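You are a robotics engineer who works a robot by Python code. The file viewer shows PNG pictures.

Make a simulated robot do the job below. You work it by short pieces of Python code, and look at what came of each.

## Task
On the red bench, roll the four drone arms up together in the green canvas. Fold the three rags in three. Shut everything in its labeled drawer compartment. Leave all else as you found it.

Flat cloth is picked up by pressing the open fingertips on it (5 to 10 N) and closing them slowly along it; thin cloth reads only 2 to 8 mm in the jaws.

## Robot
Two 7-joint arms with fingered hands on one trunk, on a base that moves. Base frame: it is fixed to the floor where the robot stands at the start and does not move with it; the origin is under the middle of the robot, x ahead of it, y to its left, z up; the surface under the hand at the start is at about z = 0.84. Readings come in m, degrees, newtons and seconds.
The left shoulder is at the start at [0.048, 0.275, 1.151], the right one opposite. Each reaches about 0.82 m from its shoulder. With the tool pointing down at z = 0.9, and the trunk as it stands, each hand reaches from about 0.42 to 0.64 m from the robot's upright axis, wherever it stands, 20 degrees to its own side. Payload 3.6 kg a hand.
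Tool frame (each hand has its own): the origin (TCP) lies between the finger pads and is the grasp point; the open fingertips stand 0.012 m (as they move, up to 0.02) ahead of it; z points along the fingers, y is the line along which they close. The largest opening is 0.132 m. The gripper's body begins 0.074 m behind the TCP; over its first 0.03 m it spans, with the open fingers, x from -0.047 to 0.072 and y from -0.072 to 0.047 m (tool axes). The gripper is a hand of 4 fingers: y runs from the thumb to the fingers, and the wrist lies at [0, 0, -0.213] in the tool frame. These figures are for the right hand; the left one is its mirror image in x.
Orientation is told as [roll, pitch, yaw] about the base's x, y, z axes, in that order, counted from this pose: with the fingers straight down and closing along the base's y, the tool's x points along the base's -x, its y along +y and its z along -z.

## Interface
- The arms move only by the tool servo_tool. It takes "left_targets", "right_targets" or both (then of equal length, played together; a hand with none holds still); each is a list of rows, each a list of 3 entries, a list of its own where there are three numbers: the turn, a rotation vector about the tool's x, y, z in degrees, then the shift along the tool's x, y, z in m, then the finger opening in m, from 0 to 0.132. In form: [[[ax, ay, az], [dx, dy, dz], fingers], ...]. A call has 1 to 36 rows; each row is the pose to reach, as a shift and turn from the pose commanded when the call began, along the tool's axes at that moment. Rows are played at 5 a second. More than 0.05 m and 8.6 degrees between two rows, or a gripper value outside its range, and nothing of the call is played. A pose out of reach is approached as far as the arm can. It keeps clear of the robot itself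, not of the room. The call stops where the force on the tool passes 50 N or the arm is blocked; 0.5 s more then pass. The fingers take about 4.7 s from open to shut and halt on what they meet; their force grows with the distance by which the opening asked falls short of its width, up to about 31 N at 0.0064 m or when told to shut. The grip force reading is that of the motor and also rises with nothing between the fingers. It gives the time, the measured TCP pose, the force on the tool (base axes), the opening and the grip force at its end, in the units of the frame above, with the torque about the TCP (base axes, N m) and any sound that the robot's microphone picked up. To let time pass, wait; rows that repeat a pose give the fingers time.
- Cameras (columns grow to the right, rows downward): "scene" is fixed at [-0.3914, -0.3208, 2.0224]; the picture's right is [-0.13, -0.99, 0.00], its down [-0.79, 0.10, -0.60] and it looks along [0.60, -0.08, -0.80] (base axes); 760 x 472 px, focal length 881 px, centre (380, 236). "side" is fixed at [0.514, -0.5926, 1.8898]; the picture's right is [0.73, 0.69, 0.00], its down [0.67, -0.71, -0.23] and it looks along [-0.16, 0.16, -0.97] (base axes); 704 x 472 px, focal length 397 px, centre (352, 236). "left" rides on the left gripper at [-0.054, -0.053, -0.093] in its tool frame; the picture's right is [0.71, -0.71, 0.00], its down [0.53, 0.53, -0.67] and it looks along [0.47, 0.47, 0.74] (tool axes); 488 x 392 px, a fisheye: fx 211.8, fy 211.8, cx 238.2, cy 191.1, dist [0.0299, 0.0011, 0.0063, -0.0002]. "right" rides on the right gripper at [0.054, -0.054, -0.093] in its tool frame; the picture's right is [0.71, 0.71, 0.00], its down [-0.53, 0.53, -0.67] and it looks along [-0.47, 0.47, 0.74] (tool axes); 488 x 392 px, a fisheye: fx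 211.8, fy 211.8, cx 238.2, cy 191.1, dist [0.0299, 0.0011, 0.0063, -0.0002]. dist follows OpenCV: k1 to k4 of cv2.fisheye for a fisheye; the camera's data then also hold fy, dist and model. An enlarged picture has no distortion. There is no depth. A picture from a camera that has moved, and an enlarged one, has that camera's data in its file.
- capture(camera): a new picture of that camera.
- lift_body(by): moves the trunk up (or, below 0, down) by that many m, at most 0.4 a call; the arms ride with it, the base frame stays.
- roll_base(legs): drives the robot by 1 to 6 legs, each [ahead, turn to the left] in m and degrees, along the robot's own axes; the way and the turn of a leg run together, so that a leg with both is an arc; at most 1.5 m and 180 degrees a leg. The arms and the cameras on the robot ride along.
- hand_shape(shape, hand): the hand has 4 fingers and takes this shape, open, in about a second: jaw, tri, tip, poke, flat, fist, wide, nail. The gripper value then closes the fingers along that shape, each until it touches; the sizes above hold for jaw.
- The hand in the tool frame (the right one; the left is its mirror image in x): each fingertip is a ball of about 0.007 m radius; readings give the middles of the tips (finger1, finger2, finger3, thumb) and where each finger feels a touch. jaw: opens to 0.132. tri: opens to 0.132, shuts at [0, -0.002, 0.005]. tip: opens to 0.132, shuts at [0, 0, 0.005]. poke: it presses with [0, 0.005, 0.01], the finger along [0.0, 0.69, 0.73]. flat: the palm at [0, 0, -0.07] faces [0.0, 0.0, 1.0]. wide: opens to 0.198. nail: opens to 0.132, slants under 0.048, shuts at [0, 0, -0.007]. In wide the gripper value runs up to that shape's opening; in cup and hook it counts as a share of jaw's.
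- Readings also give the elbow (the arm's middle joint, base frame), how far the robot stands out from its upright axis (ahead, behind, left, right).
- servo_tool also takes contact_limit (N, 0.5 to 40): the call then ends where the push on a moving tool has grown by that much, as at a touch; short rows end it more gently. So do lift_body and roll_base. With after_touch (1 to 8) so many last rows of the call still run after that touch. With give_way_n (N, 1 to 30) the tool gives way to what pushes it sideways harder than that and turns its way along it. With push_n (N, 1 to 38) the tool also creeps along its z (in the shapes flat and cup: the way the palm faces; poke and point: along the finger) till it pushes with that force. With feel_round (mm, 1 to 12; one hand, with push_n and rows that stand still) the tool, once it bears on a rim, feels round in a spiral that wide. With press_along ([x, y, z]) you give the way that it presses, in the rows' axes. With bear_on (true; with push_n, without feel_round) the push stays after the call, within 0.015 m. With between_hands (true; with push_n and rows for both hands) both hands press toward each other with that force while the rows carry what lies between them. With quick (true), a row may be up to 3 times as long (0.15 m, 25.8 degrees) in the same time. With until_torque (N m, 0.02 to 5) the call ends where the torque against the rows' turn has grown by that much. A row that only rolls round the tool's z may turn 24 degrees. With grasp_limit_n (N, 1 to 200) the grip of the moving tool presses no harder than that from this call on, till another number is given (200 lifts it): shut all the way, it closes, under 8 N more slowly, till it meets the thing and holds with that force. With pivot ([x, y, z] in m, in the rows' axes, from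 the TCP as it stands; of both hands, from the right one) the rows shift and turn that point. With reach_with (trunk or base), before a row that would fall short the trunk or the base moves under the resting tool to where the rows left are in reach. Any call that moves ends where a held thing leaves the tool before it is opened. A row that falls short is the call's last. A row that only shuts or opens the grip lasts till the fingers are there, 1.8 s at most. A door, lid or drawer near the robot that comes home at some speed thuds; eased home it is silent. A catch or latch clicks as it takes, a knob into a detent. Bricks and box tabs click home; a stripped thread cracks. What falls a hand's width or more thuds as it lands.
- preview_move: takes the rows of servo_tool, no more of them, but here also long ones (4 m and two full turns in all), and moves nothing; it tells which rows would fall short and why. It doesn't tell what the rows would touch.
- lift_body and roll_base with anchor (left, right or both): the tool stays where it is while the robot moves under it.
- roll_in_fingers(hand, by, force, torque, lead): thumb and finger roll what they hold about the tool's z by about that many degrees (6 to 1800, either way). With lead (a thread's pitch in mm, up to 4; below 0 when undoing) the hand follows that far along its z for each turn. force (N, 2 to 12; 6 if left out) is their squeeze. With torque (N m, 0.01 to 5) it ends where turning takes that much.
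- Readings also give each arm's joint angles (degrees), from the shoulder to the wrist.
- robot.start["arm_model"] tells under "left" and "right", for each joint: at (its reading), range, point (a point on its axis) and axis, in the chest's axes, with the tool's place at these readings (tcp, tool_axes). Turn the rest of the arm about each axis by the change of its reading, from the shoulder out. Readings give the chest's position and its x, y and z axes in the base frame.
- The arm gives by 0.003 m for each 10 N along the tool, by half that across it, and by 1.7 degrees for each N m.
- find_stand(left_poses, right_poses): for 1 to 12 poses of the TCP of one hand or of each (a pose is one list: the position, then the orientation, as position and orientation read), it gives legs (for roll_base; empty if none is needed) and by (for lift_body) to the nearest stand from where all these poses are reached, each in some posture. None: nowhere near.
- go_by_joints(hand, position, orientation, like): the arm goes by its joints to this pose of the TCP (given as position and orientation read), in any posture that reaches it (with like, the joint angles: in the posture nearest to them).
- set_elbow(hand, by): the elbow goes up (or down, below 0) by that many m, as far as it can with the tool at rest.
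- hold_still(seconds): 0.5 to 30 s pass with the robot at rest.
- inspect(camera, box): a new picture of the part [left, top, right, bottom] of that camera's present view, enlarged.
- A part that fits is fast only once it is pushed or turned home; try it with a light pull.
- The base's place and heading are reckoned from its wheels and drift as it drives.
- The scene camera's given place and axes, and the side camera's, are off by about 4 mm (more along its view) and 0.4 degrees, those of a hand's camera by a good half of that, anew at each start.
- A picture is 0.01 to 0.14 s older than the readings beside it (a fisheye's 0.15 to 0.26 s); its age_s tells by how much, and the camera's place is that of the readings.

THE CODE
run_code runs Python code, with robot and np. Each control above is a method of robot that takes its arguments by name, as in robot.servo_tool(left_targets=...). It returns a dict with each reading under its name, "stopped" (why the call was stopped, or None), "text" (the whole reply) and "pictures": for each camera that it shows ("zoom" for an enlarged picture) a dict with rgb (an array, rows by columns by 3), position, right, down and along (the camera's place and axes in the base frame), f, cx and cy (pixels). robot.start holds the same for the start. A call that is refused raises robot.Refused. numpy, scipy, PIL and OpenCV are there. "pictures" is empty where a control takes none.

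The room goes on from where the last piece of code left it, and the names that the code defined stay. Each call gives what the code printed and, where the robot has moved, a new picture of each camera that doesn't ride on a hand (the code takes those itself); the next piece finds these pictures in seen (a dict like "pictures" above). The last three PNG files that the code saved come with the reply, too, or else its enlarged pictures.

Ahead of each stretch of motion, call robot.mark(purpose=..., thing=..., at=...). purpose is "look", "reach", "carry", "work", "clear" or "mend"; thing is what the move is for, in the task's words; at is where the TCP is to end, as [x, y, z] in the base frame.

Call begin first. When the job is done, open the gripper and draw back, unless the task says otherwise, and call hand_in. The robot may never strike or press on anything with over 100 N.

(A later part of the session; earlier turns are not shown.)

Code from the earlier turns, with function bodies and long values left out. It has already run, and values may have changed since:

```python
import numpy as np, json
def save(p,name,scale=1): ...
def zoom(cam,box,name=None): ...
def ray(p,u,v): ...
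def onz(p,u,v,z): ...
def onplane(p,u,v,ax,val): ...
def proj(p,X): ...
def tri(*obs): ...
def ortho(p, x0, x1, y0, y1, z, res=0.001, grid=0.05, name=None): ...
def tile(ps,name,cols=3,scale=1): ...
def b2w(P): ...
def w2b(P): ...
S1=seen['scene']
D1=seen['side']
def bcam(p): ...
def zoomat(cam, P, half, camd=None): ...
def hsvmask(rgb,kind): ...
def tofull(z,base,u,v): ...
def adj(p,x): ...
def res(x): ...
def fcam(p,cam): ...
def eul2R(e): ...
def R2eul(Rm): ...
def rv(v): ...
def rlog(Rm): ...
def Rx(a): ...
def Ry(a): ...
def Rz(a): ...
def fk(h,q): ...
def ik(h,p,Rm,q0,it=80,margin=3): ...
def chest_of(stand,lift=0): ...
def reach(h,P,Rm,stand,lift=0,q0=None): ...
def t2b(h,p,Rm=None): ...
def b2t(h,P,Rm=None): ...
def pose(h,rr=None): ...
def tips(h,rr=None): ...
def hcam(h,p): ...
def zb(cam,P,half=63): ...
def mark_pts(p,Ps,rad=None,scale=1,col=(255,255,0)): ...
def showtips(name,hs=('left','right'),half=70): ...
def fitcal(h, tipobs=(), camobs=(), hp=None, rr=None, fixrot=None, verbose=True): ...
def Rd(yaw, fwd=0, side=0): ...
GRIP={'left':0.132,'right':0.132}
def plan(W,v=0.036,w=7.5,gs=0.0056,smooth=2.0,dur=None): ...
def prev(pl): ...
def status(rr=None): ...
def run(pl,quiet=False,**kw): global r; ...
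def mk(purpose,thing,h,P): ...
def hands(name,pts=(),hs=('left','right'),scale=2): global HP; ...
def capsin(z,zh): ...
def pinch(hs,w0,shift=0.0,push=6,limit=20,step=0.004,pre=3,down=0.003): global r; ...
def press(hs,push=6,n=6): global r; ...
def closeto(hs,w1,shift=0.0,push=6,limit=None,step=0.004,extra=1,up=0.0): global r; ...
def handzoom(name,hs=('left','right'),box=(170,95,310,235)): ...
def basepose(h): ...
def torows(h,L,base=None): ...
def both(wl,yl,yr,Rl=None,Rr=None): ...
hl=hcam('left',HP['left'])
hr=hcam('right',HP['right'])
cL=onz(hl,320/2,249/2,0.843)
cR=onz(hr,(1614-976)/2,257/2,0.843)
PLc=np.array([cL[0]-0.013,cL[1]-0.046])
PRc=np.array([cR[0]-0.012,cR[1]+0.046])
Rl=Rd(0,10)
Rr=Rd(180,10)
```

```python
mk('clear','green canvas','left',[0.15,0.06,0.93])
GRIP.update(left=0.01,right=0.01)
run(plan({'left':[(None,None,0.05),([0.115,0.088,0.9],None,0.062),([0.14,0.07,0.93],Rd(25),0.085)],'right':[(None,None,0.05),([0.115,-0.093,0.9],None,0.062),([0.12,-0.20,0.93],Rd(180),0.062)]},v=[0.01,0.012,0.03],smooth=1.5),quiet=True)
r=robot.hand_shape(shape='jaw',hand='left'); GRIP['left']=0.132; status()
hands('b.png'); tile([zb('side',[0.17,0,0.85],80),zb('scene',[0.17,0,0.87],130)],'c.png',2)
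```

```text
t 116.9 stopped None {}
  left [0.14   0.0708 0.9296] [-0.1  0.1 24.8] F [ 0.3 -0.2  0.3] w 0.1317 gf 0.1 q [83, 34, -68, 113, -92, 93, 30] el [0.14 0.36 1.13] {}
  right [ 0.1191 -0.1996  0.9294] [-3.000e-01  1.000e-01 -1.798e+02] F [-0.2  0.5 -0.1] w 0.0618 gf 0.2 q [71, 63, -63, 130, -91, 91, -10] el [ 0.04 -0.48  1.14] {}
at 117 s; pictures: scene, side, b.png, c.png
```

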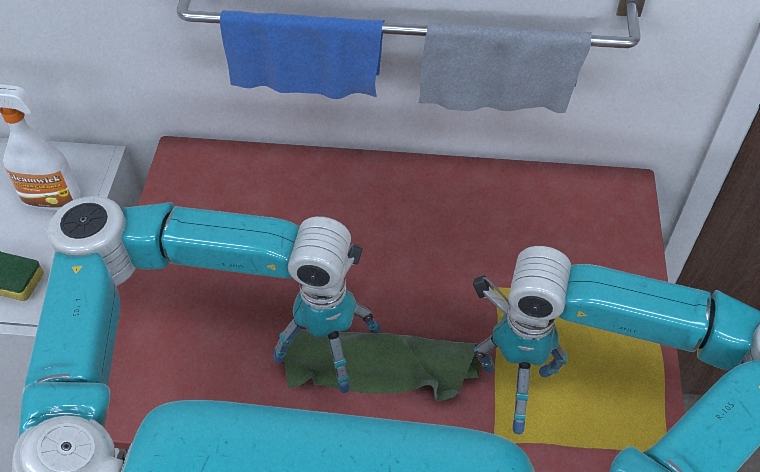

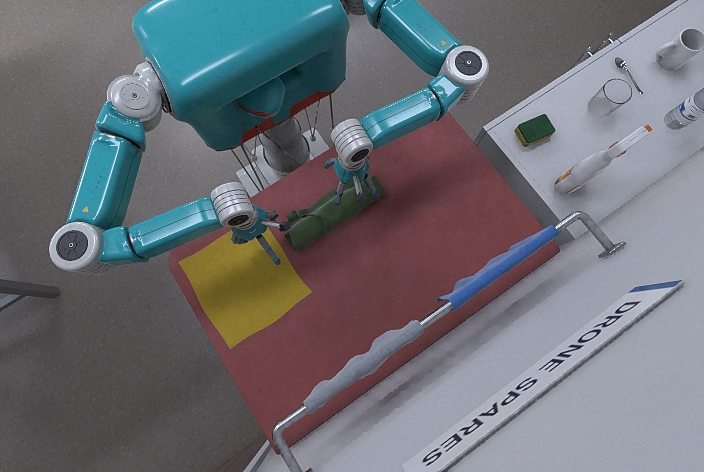

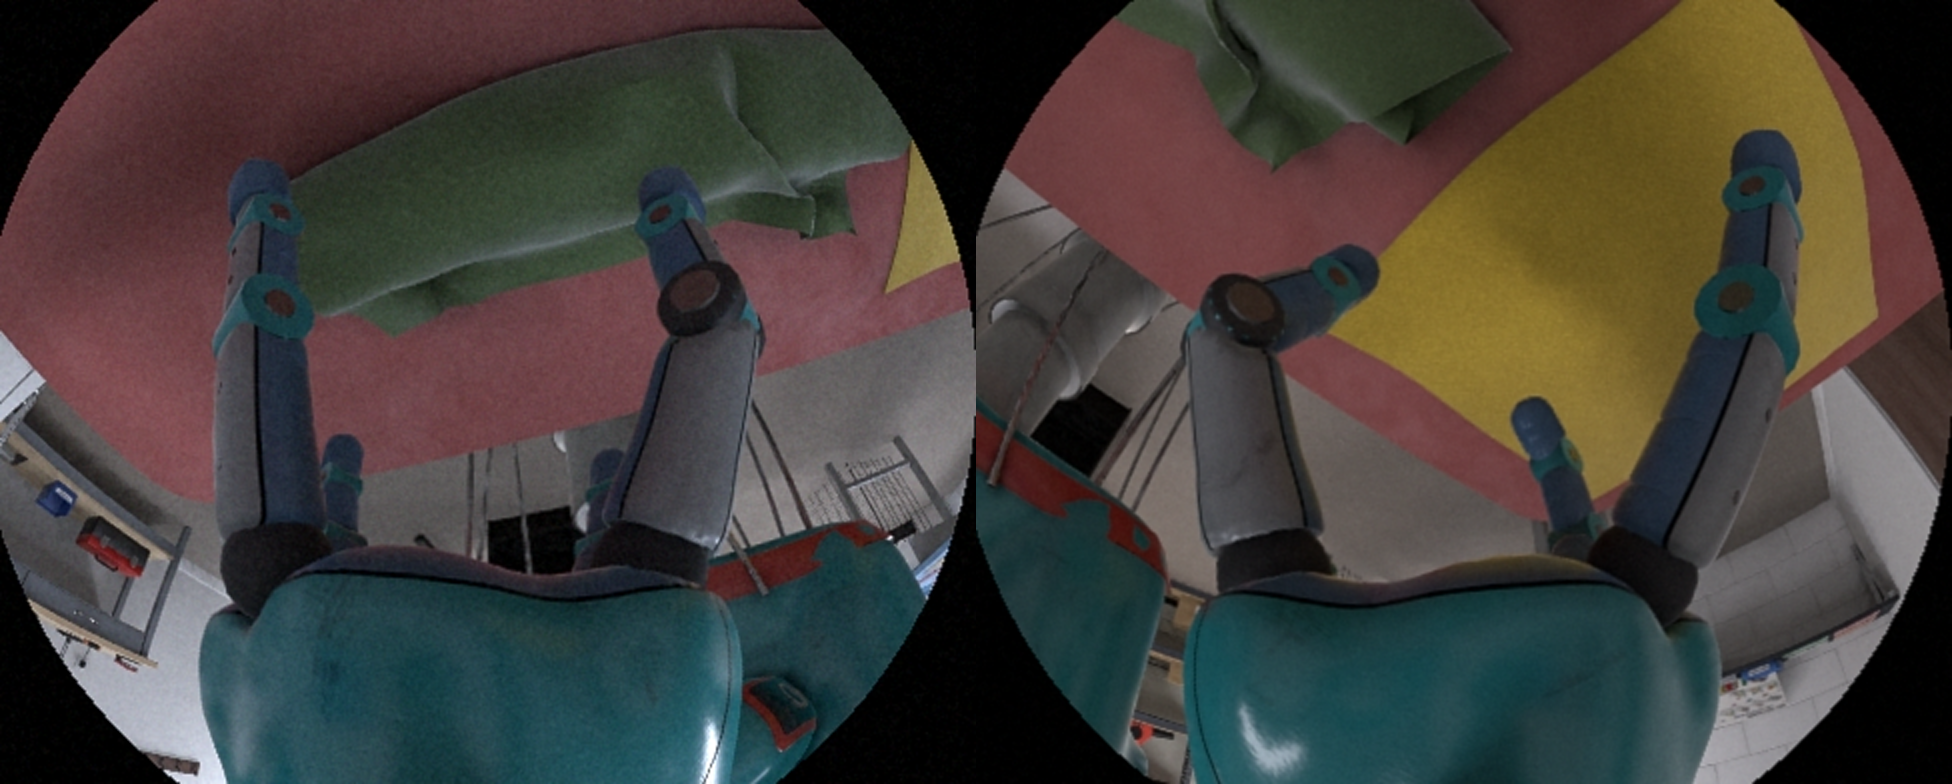

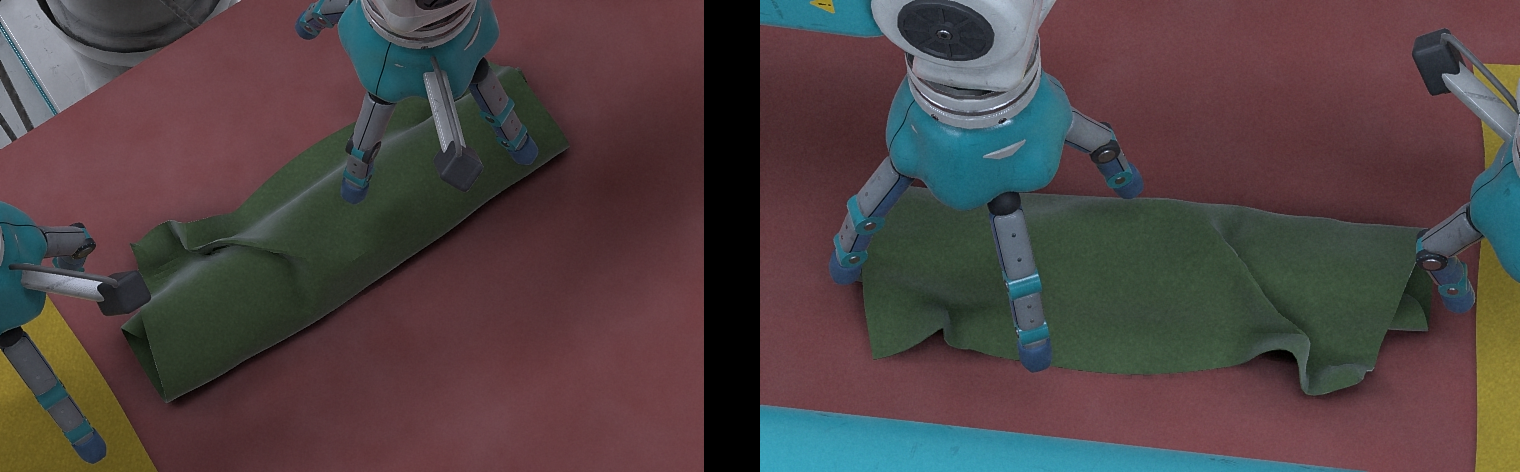

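```python
def topv(cam,x0,x1,y0,y1,z,res=0.0005,half=None):
    c=[(x0+x1)/2,(y0+y1)/2,z]; base=fcam(S1 if cam=='scene' else D1,cam)
    uv=proj(base,[[x,y,z] for x in (x0,x1) for y in (y0,y1)]); W,H=(760,472) if cam=='scene' else (704,472)
    lo=np.clip(uv.min(0),0,[W,H]); hi=np.clip(uv.max(0),0,[W,H])
    p=fcam(zoom(cam,[float(lo[0]),float(lo[1]),float(hi[0]),float(hi[1])]),cam)
    p=dict(p); p['cx']-=0.5; p['cy']-=0.5
    return ortho(p,x0,x1,y0,y1,z,res=res,grid=0.05)
b0=topv('side',0.08,0.26,-0.19,0.19,0.86)
mk('reach','green canvas roll','left',[0.17,0.005,0.858])
run(plan({'left':[([0.168,0.01,0.915],Rd(100)),([0.17,0.005,0.90],Rd(135))]},v=0.02,smooth=1.5))
b1=topv('side',0.08,0.26,-0.19,0.19,0.86); b2=topv('scene',0.08,0.26,-0.19,0.19,0.86)
tile([b0,b1,b2],'a.png',2); hands('b.png',hs=['left'])
```

```text
t 120.7 stopped None {"left joints allow a turn about the tool's z of": [300.0, -40.0]}
  left [0.17   0.0047 0.8999] [-1.000e-01  0.000e+00  1.353e+02] F [-0.2 -0.2  0.2] w 0.1321 gf 0.1 q [82, 21, -69, 95, -98, 94, 136] el [0.14 0.29 1.1 ] {"left joints allow a turn about the tool's z of": [300.0, -40.0]}
  right [ 0.1192 -0.1996  0.9293] [-3.000e-01  1.000e-01 -1.798e+02] F [-0.4  0.3  0.1] w 0.0618 gf 0.2 q [71, 63, -63, 130, -91, 91, -10] el [ 0.04 -0.48  1.14] {}
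at 121 s; pictures: scene, side, a.png, b.png
```

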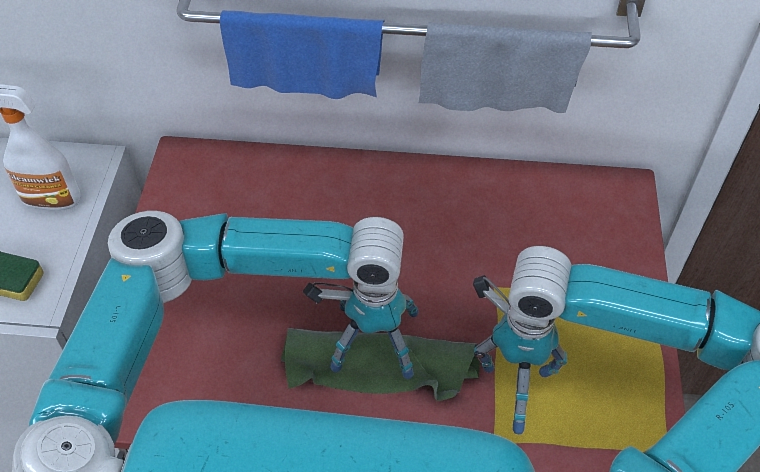

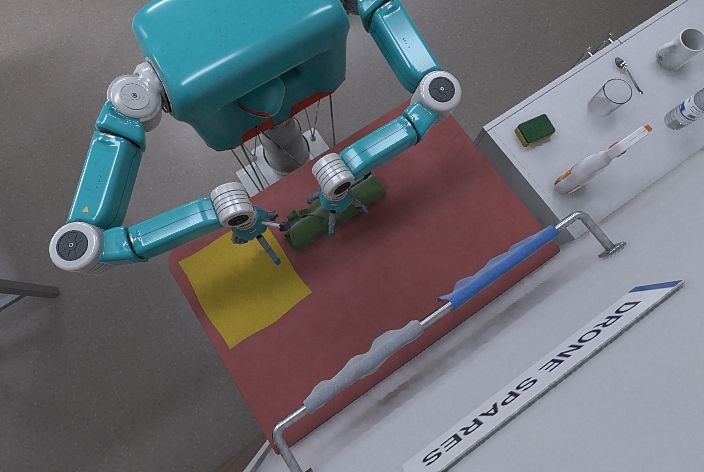

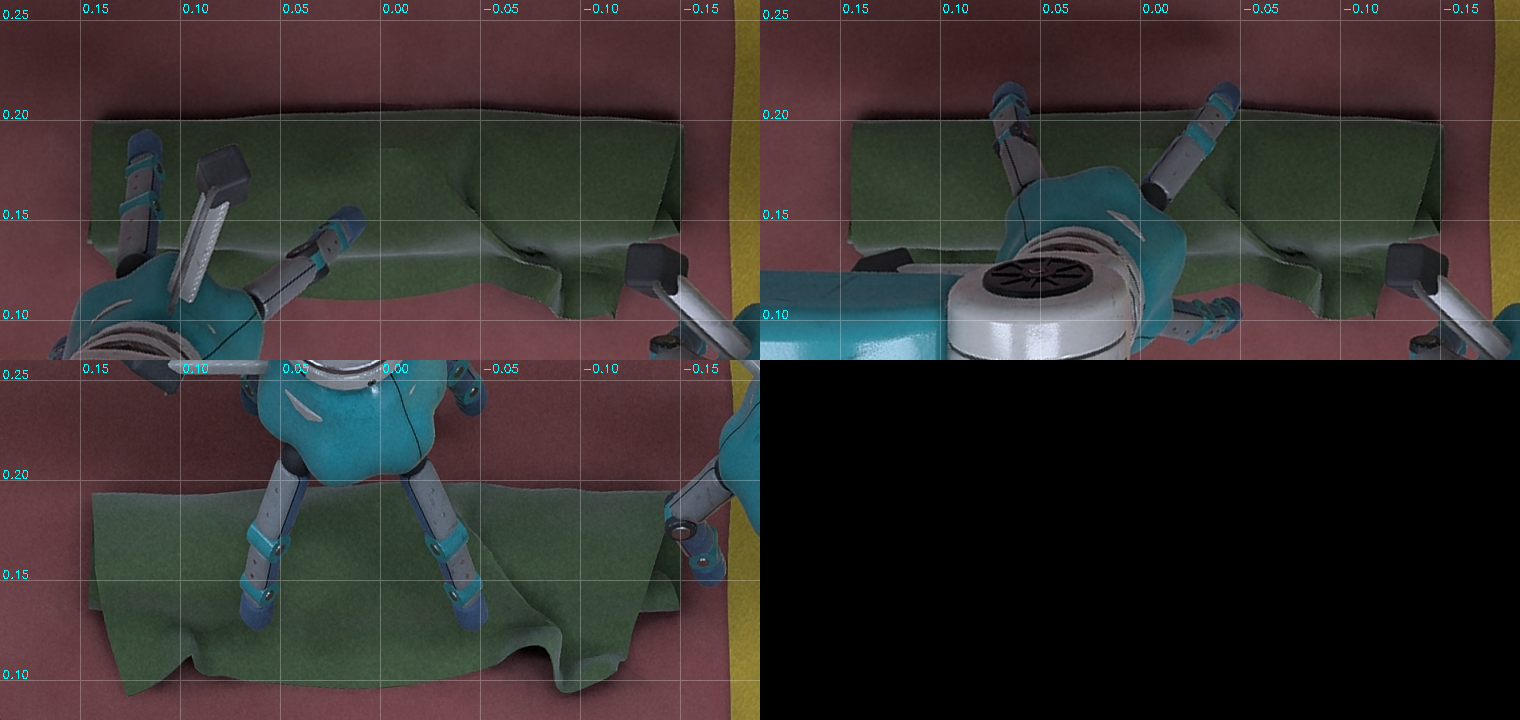

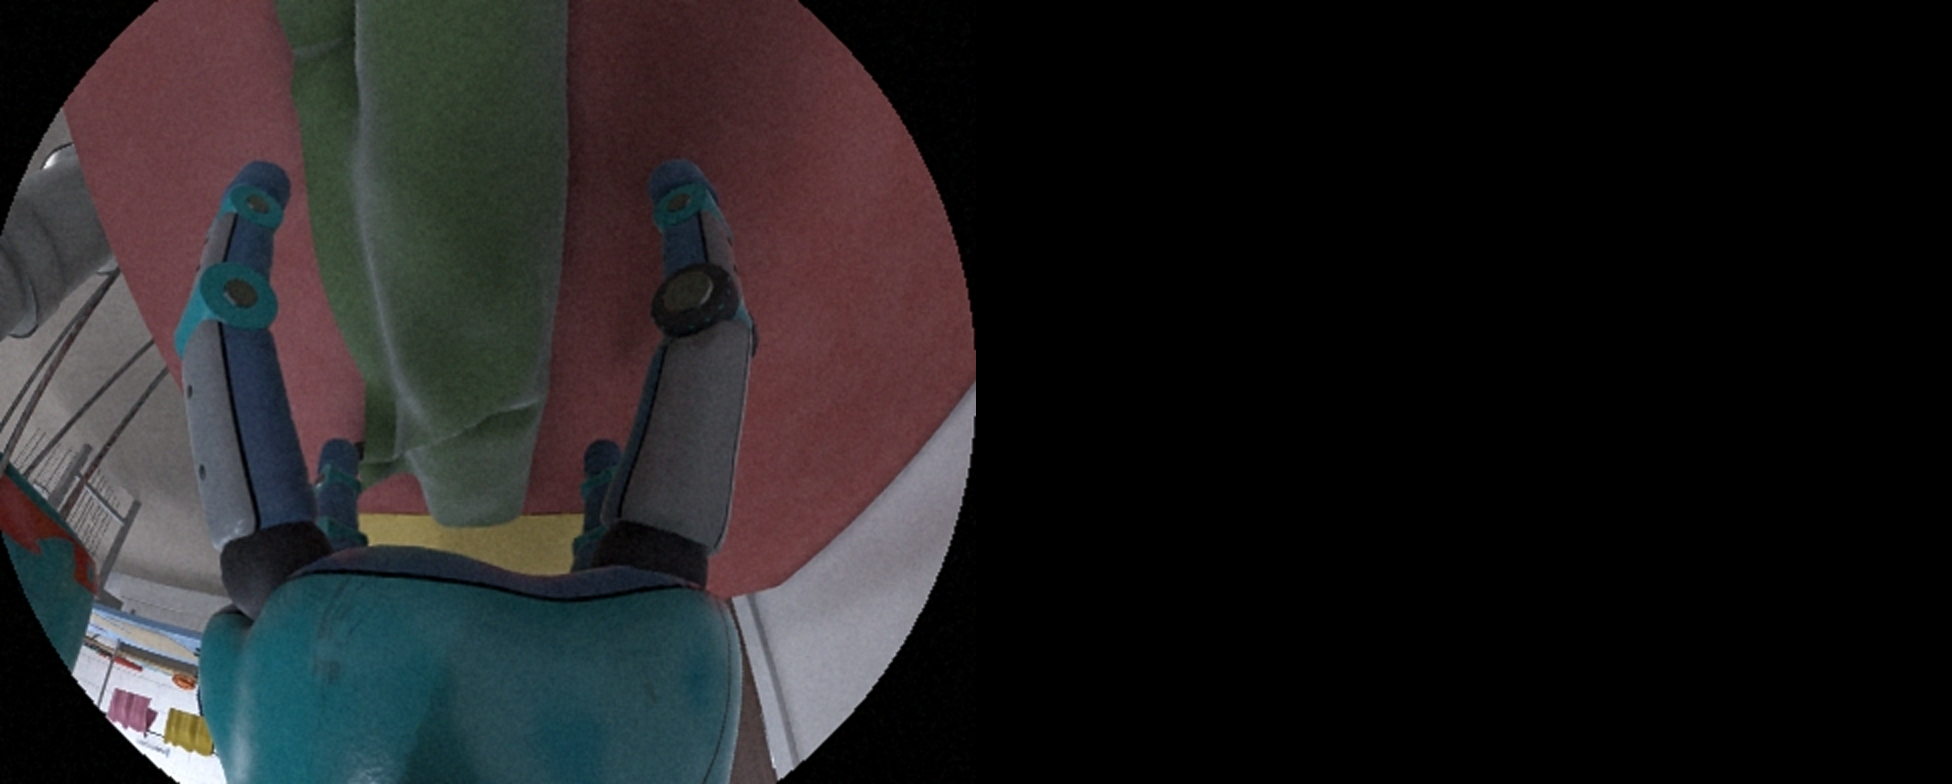

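```python
run(plan({'left':[([0.169,0.006,0.861],None),([0.172,0.006,0.861],None,0.045),(None,None,0.045)]},v=0.012,smooth=1,dur=[0,0,2]),grasp_limit_n=10)
print(r['left_fingertips'])
tile([topv('side',0.08,0.26,-0.19,0.19,0.86),topv('scene',0.08,0.26,-0.19,0.19,0.86)],'a.png',2); hands('b.png')
```

```text
t 127.8 stopped None {"left joints allow a turn about the tool's z of": [300.0, -50.0]}
  left [0.1719 0.0055 0.8611] [1.000e-01 0.000e+00 1.352e+02] F [ 0.2 -0.3  0.3] w 0.0666 gf 10.0 q [79, 20, -72, 94, -101, 90, 134] el [0.14 0.29 1.08] {'left_mean force': [0.18, -0.38, 0.23], 'left_touch': [[-0.0354, -0.0037, 0.0051], [0.0039, 0.0354, 0.0053], [0.0358, 0.0042, 0.0052], [-0.0042, -0.036, 0.0046]], "left joints allow a turn about the tool's z of": [300.0, -50.0]}
  right [ 0.1192 -0.1996  0.9293] [-3.000e-01  1.000e-01 -1.798e+02] F [-0.2  0.2  0.2] w 0.0618 gf 0.2 q [71, 63, -63, 130, -91, 91, -10] el [ 0.04 -0.48  1.14] {'right_mean force': [-0.13, 0.31, 0.09]}
[[-0.0395, -0.0003, 0.0055], [0.0, 0.039, 0.0051], [0.0382, -0.0003, 0.0045], [0.0008, -0.04, 0.0054]]
at 131 s; pictures: scene, side, a.png, b.png
```

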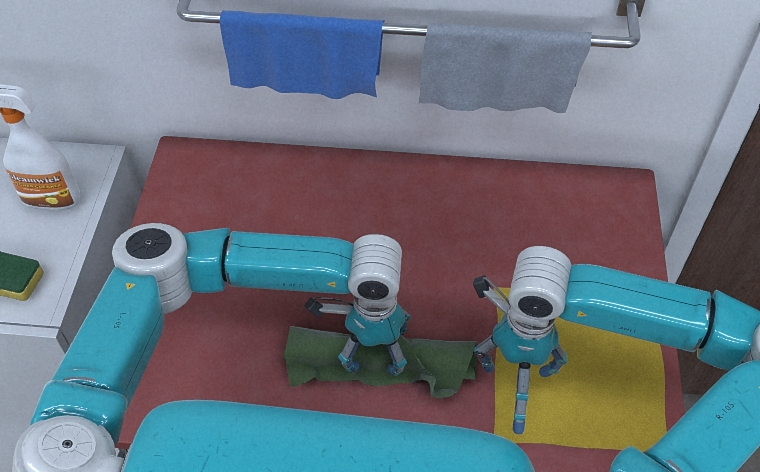

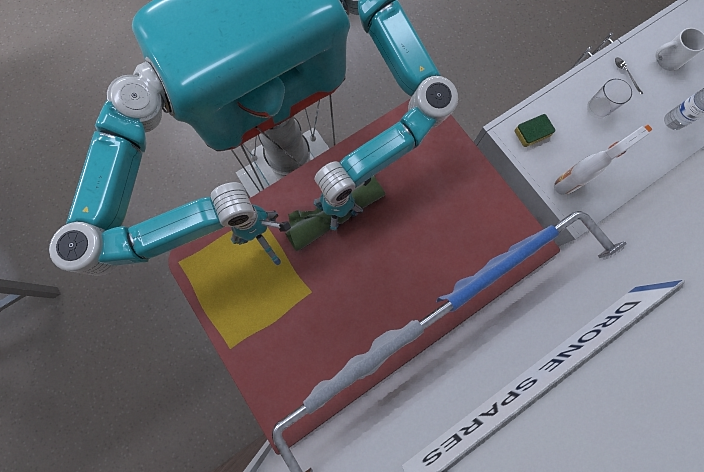

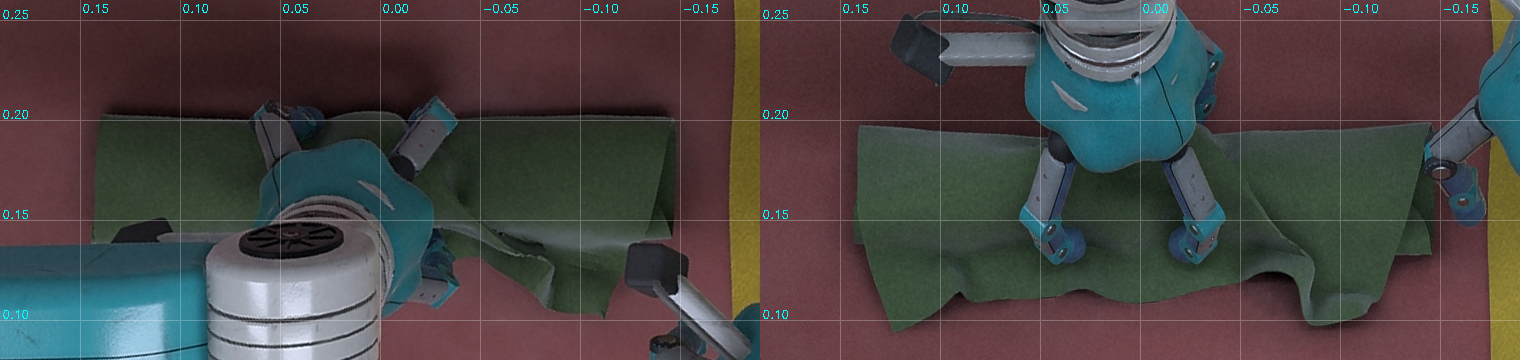

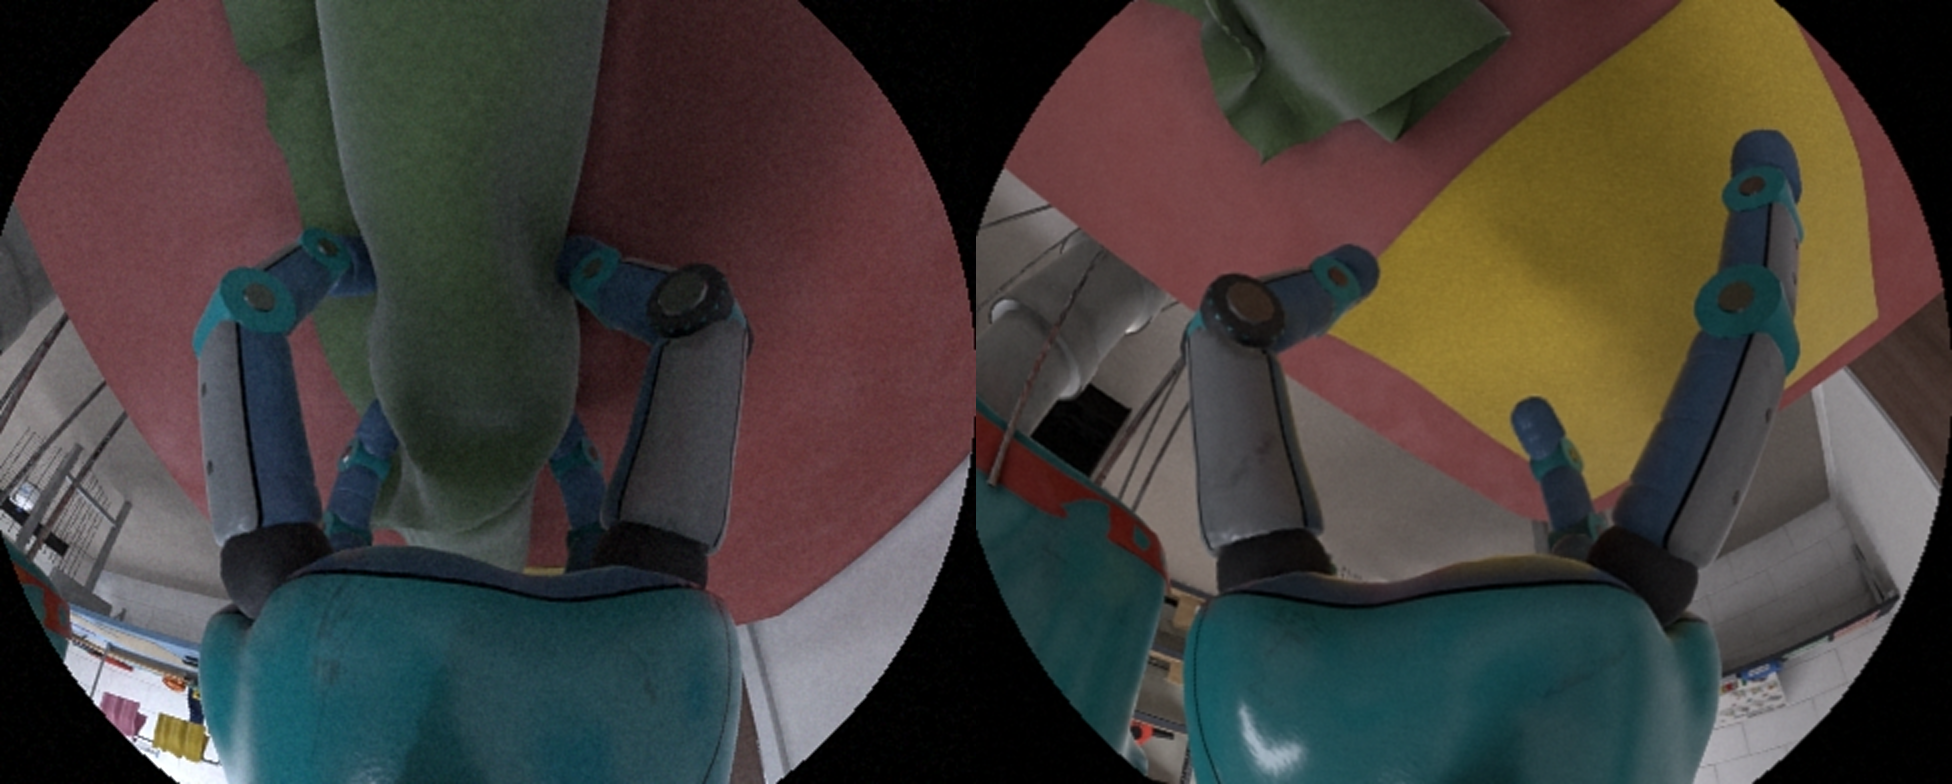

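```python
mk('carry','green canvas roll','left',[0.15,0.385,0.863])
run(plan({'left':[([0.172,0.008,0.875],None),([0.172,0.03,0.915],None)]},v=[0.006,0.015],smooth=1.5))
hands('b.png'); tile([zb('side',[0.17,0.03,0.9],85),zb('scene',[0.17,0.03,0.9],130)],'c.png',2)
```

```text
t 133.7 stopped None {"left joints allow a turn about the tool's z of": [300.0, -40.0]}
  left [0.1721 0.0301 0.9149] [-2.000e-01  1.000e-01  1.352e+02] F [ 0.  -0.2 -1. ] w 0.0648 gf 9.8 q [82, 26, -68, 100, -96, 95, 135] el [0.14 0.32 1.11] {'left_touch': [[-0.0358, -0.004, 0.0045], [0.0035, 0.0356, 0.0046], [0.0364, 0.0044, 0.0061], [-0.0027, -0.0354, 0.0045]], "left joints allow a turn about the tool's z of": [300.0, -40.0]}
  right [ 0.1192 -0.1997  0.9293] [-3.000e-01  1.000e-01 -1.798e+02] F [-0.2  0.4  0. ] w 0.0618 gf 0.1 q [71, 63, -63, 130, -91, 91, -10] el [ 0.04 -0.48  1.14] {}
at 137 s; pictures: scene, side, b.png, c.png
```

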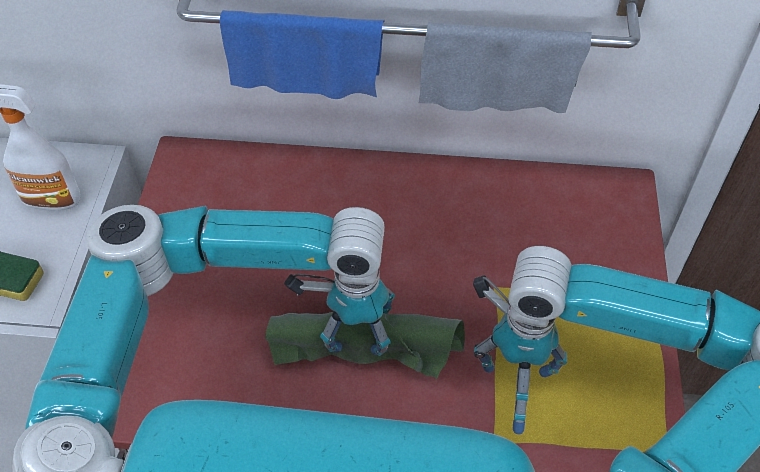

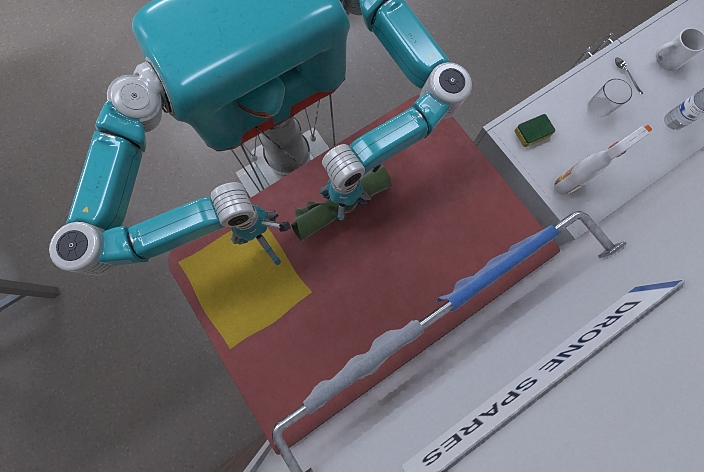

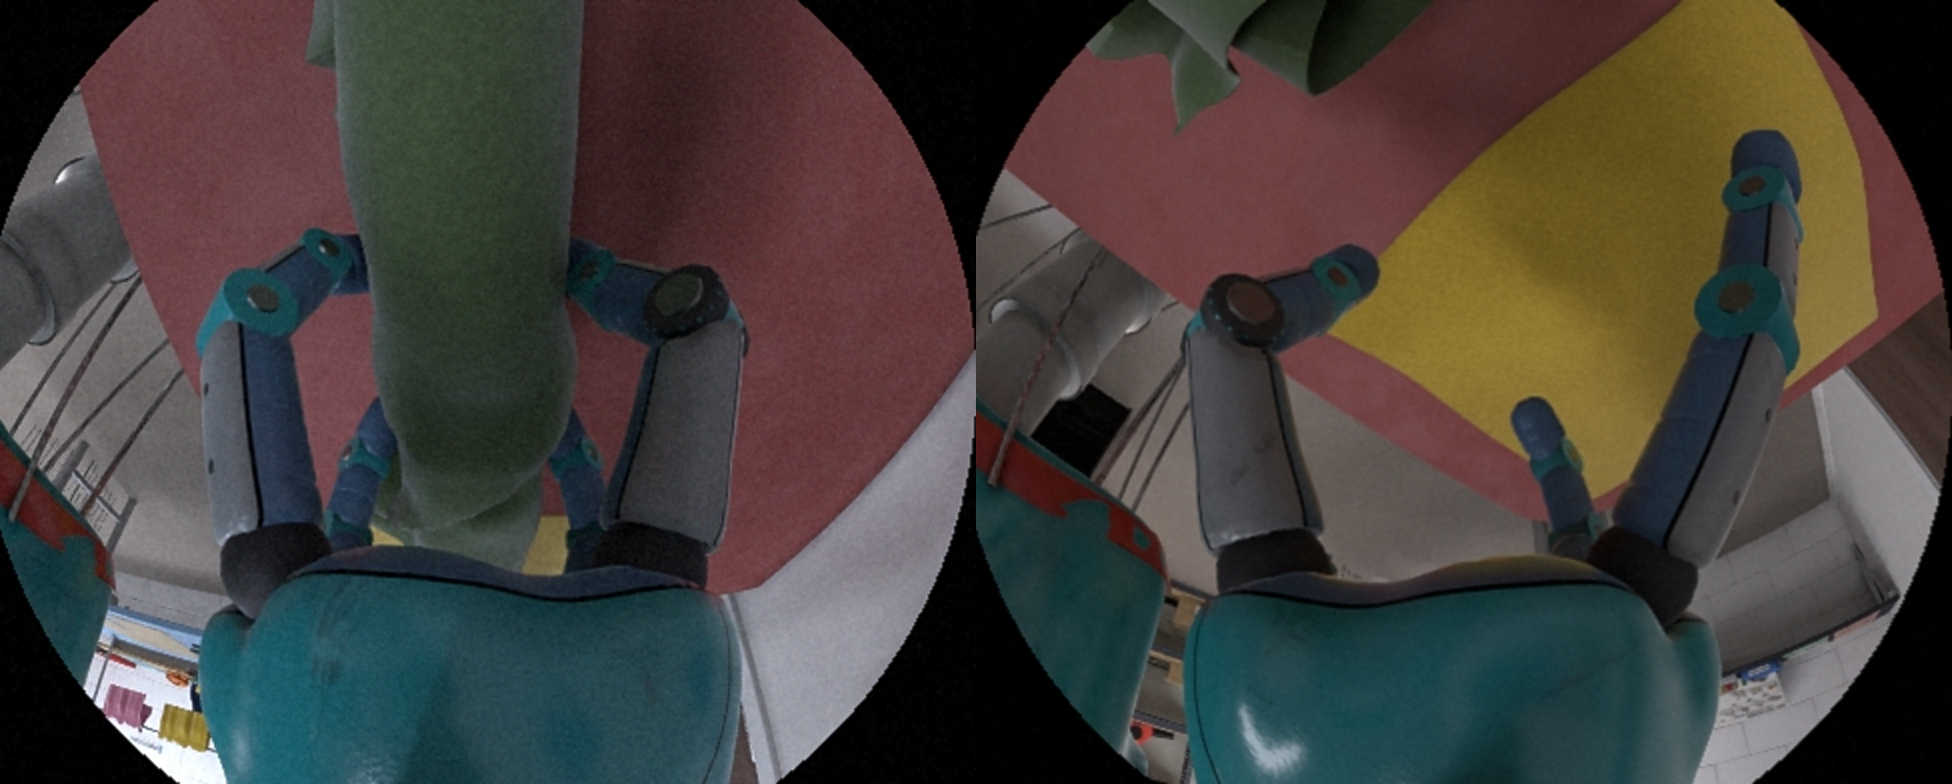

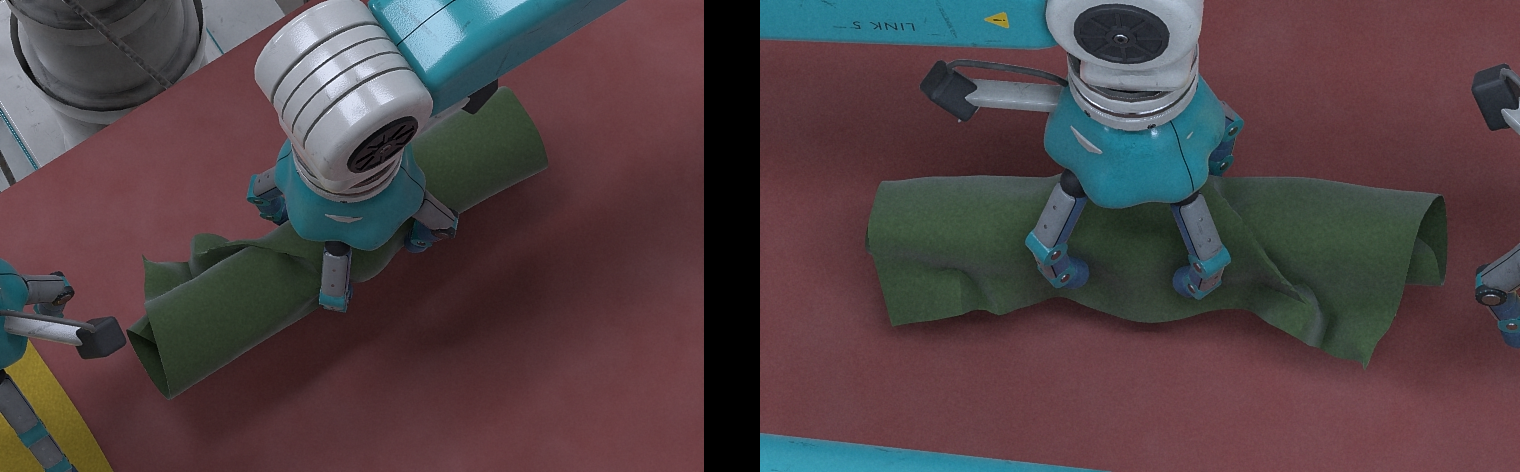

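```python
pl=plan({'left':[([0.16,0.26,0.912],Rd(52,0,-10)),([0.15,0.30,0.895],Rd(45,0,-20)),([0.15,0.355,0.873],Rd(45,0,-20)),([0.15,0.385,0.867],Rd(45,0,-5))]},v=[0.03,0.02,0.014,0.01],w=6.5,smooth=1.5)
prev(pl); run(pl,quiet=True)
run(plan({'left':[([0.15,0.39,0.859],Rd(45))]},v=0.003,smooth=1),contact_limit=2.5)
hands('b.png',hs=['left']); tile([zb('side',[0.15,0.38,0.86],75),zb('scene',[0.15,0.38,0.86],130)],'c.png',2)
```

```text
24 rows: every row is in reach
left fingertips at the last pose, as now bent (base frame): [[0.365, -0.016, 0.86], [0.314, -0.001, 0.86], [0.302, -0.055, 0.865], [0.354, -0.065, 0.864]]
t 148.8 stopped stopped in row 5 (left hand): the force on the tool changed by as much as was asked; the commanded pose now lies on the row's line, as far along as the tool got {"left joints allow a turn about the tool's z of": [170.0, -170.0], 'stopped in row 5 (left hand)': "the force on the tool changed by as much as was asked; the commanded pose now lies on the row's line, as far along as the tool got"}
  left [0.1514 0.3876 0.8686] [-2.9  0.3 44.3] F [-0.   0.2  3.2] w 0.0618 gf 9.8 q [50, 88, -58, 124, -94, 75, 4] el [-0.06  0.59  1.15] {'left_touch': [[-0.0364, -0.0028, 0.0102], [0.0028, 0.0361, 0.005], [0.0347, 0.0028, 0.0063], [-0.0032, -0.0333, 0.005]], "left joints allow a turn about the tool's z of": [170.0, -170.0]}
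  right [ 0.1189 -0.1998  0.9294] [-3.000e-01  1.000e-01 -1.798e+02] F [-0.   0.2  0. ] w 0.0618 gf 0.0 q [71, 63, -63, 130, -91, 91, -10] el [ 0.04 -0.48  1.14] {}
  ! left off target by 0.01
at 151 s; pictures: scene, side, b.png, c.png
```

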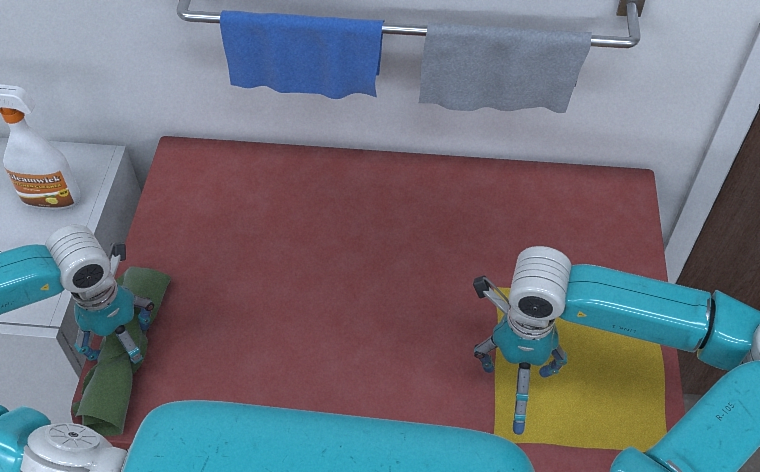

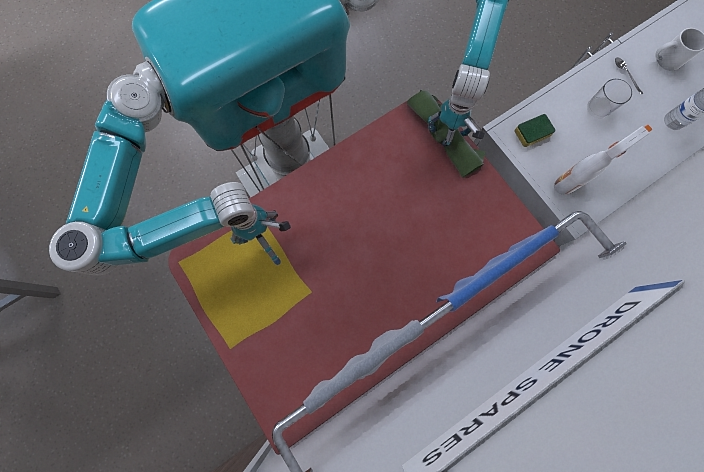

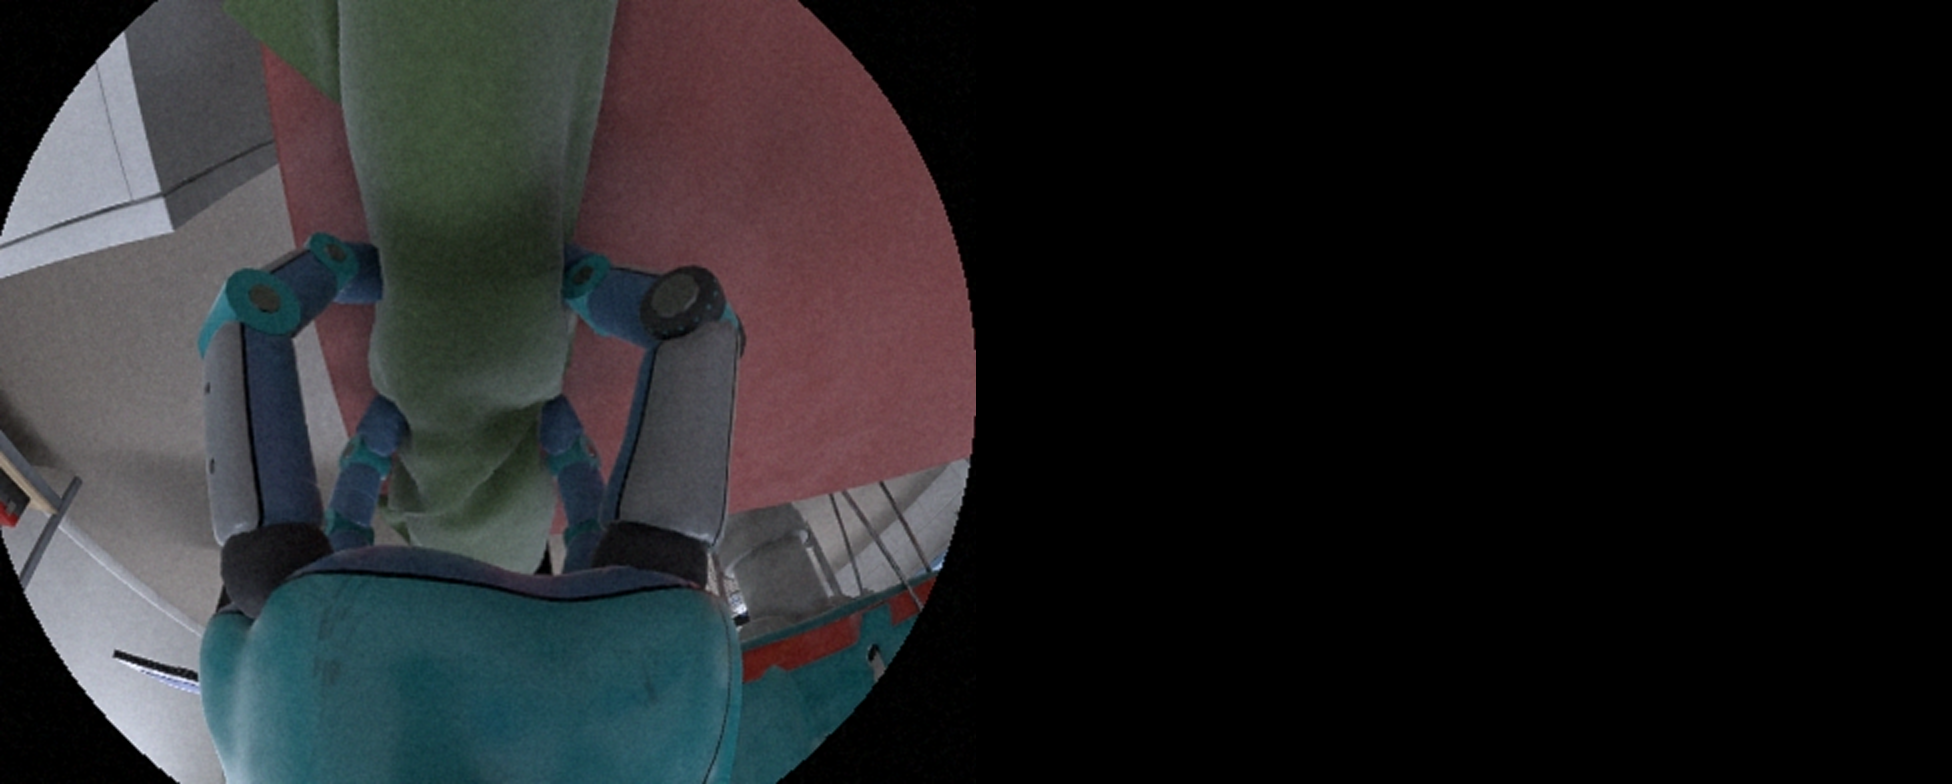

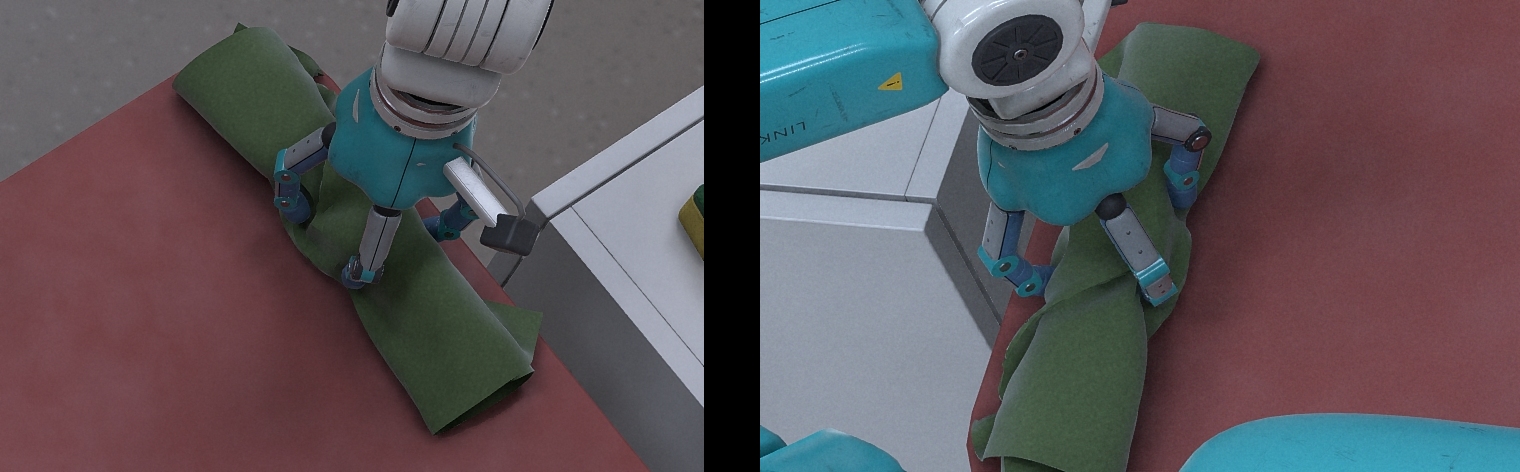

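```python
mk('clear','green canvas roll','left',[0.18,0.33,0.96])
GRIP['left']=0.062
P,_=pose('left')
run(plan({'left':[([P[0],P[1],P[2]],None,0.105),([P[0],P[1],0.91],Rd(45),0.11),([0.19,0.30,0.96],Rd(60),0.11)]},v=[0.01,0.012,0.03],smooth=1.5))
hands('b.png',hs=['left']); tile([topv('side',-0.03,0.33,0.28,0.48,0.86),topv('scene',-0.03,0.33,0.28,0.48,0.86),zb('side',[0.15,0.38,0.86],65)],'c.png',3)
```

```text
t 157.9 stopped None {"left joints allow a turn about the tool's z of": [200.0, -140.0]}
  left [0.1908 0.3    0.9598] [ 0.6  0.6 59.9] F [ 0.3 -0.3  0.5] w 0.1095 gf 0.0 q [69, 71, -55, 117, -86, 95, 32] el [0.03 0.54 1.15] {"left joints allow a turn about the tool's z of": [200.0, -140.0]}
  right [ 0.1191 -0.1997  0.9292] [-3.000e-01  1.000e-01 -1.798e+02] F [-0.5  0.2  0.1] w 0.0618 gf 0.1 q [71, 63, -63, 130, -91, 91, -10] el [ 0.04 -0.48  1.14] {}
at 158 s; pictures: scene, side, b.png
```

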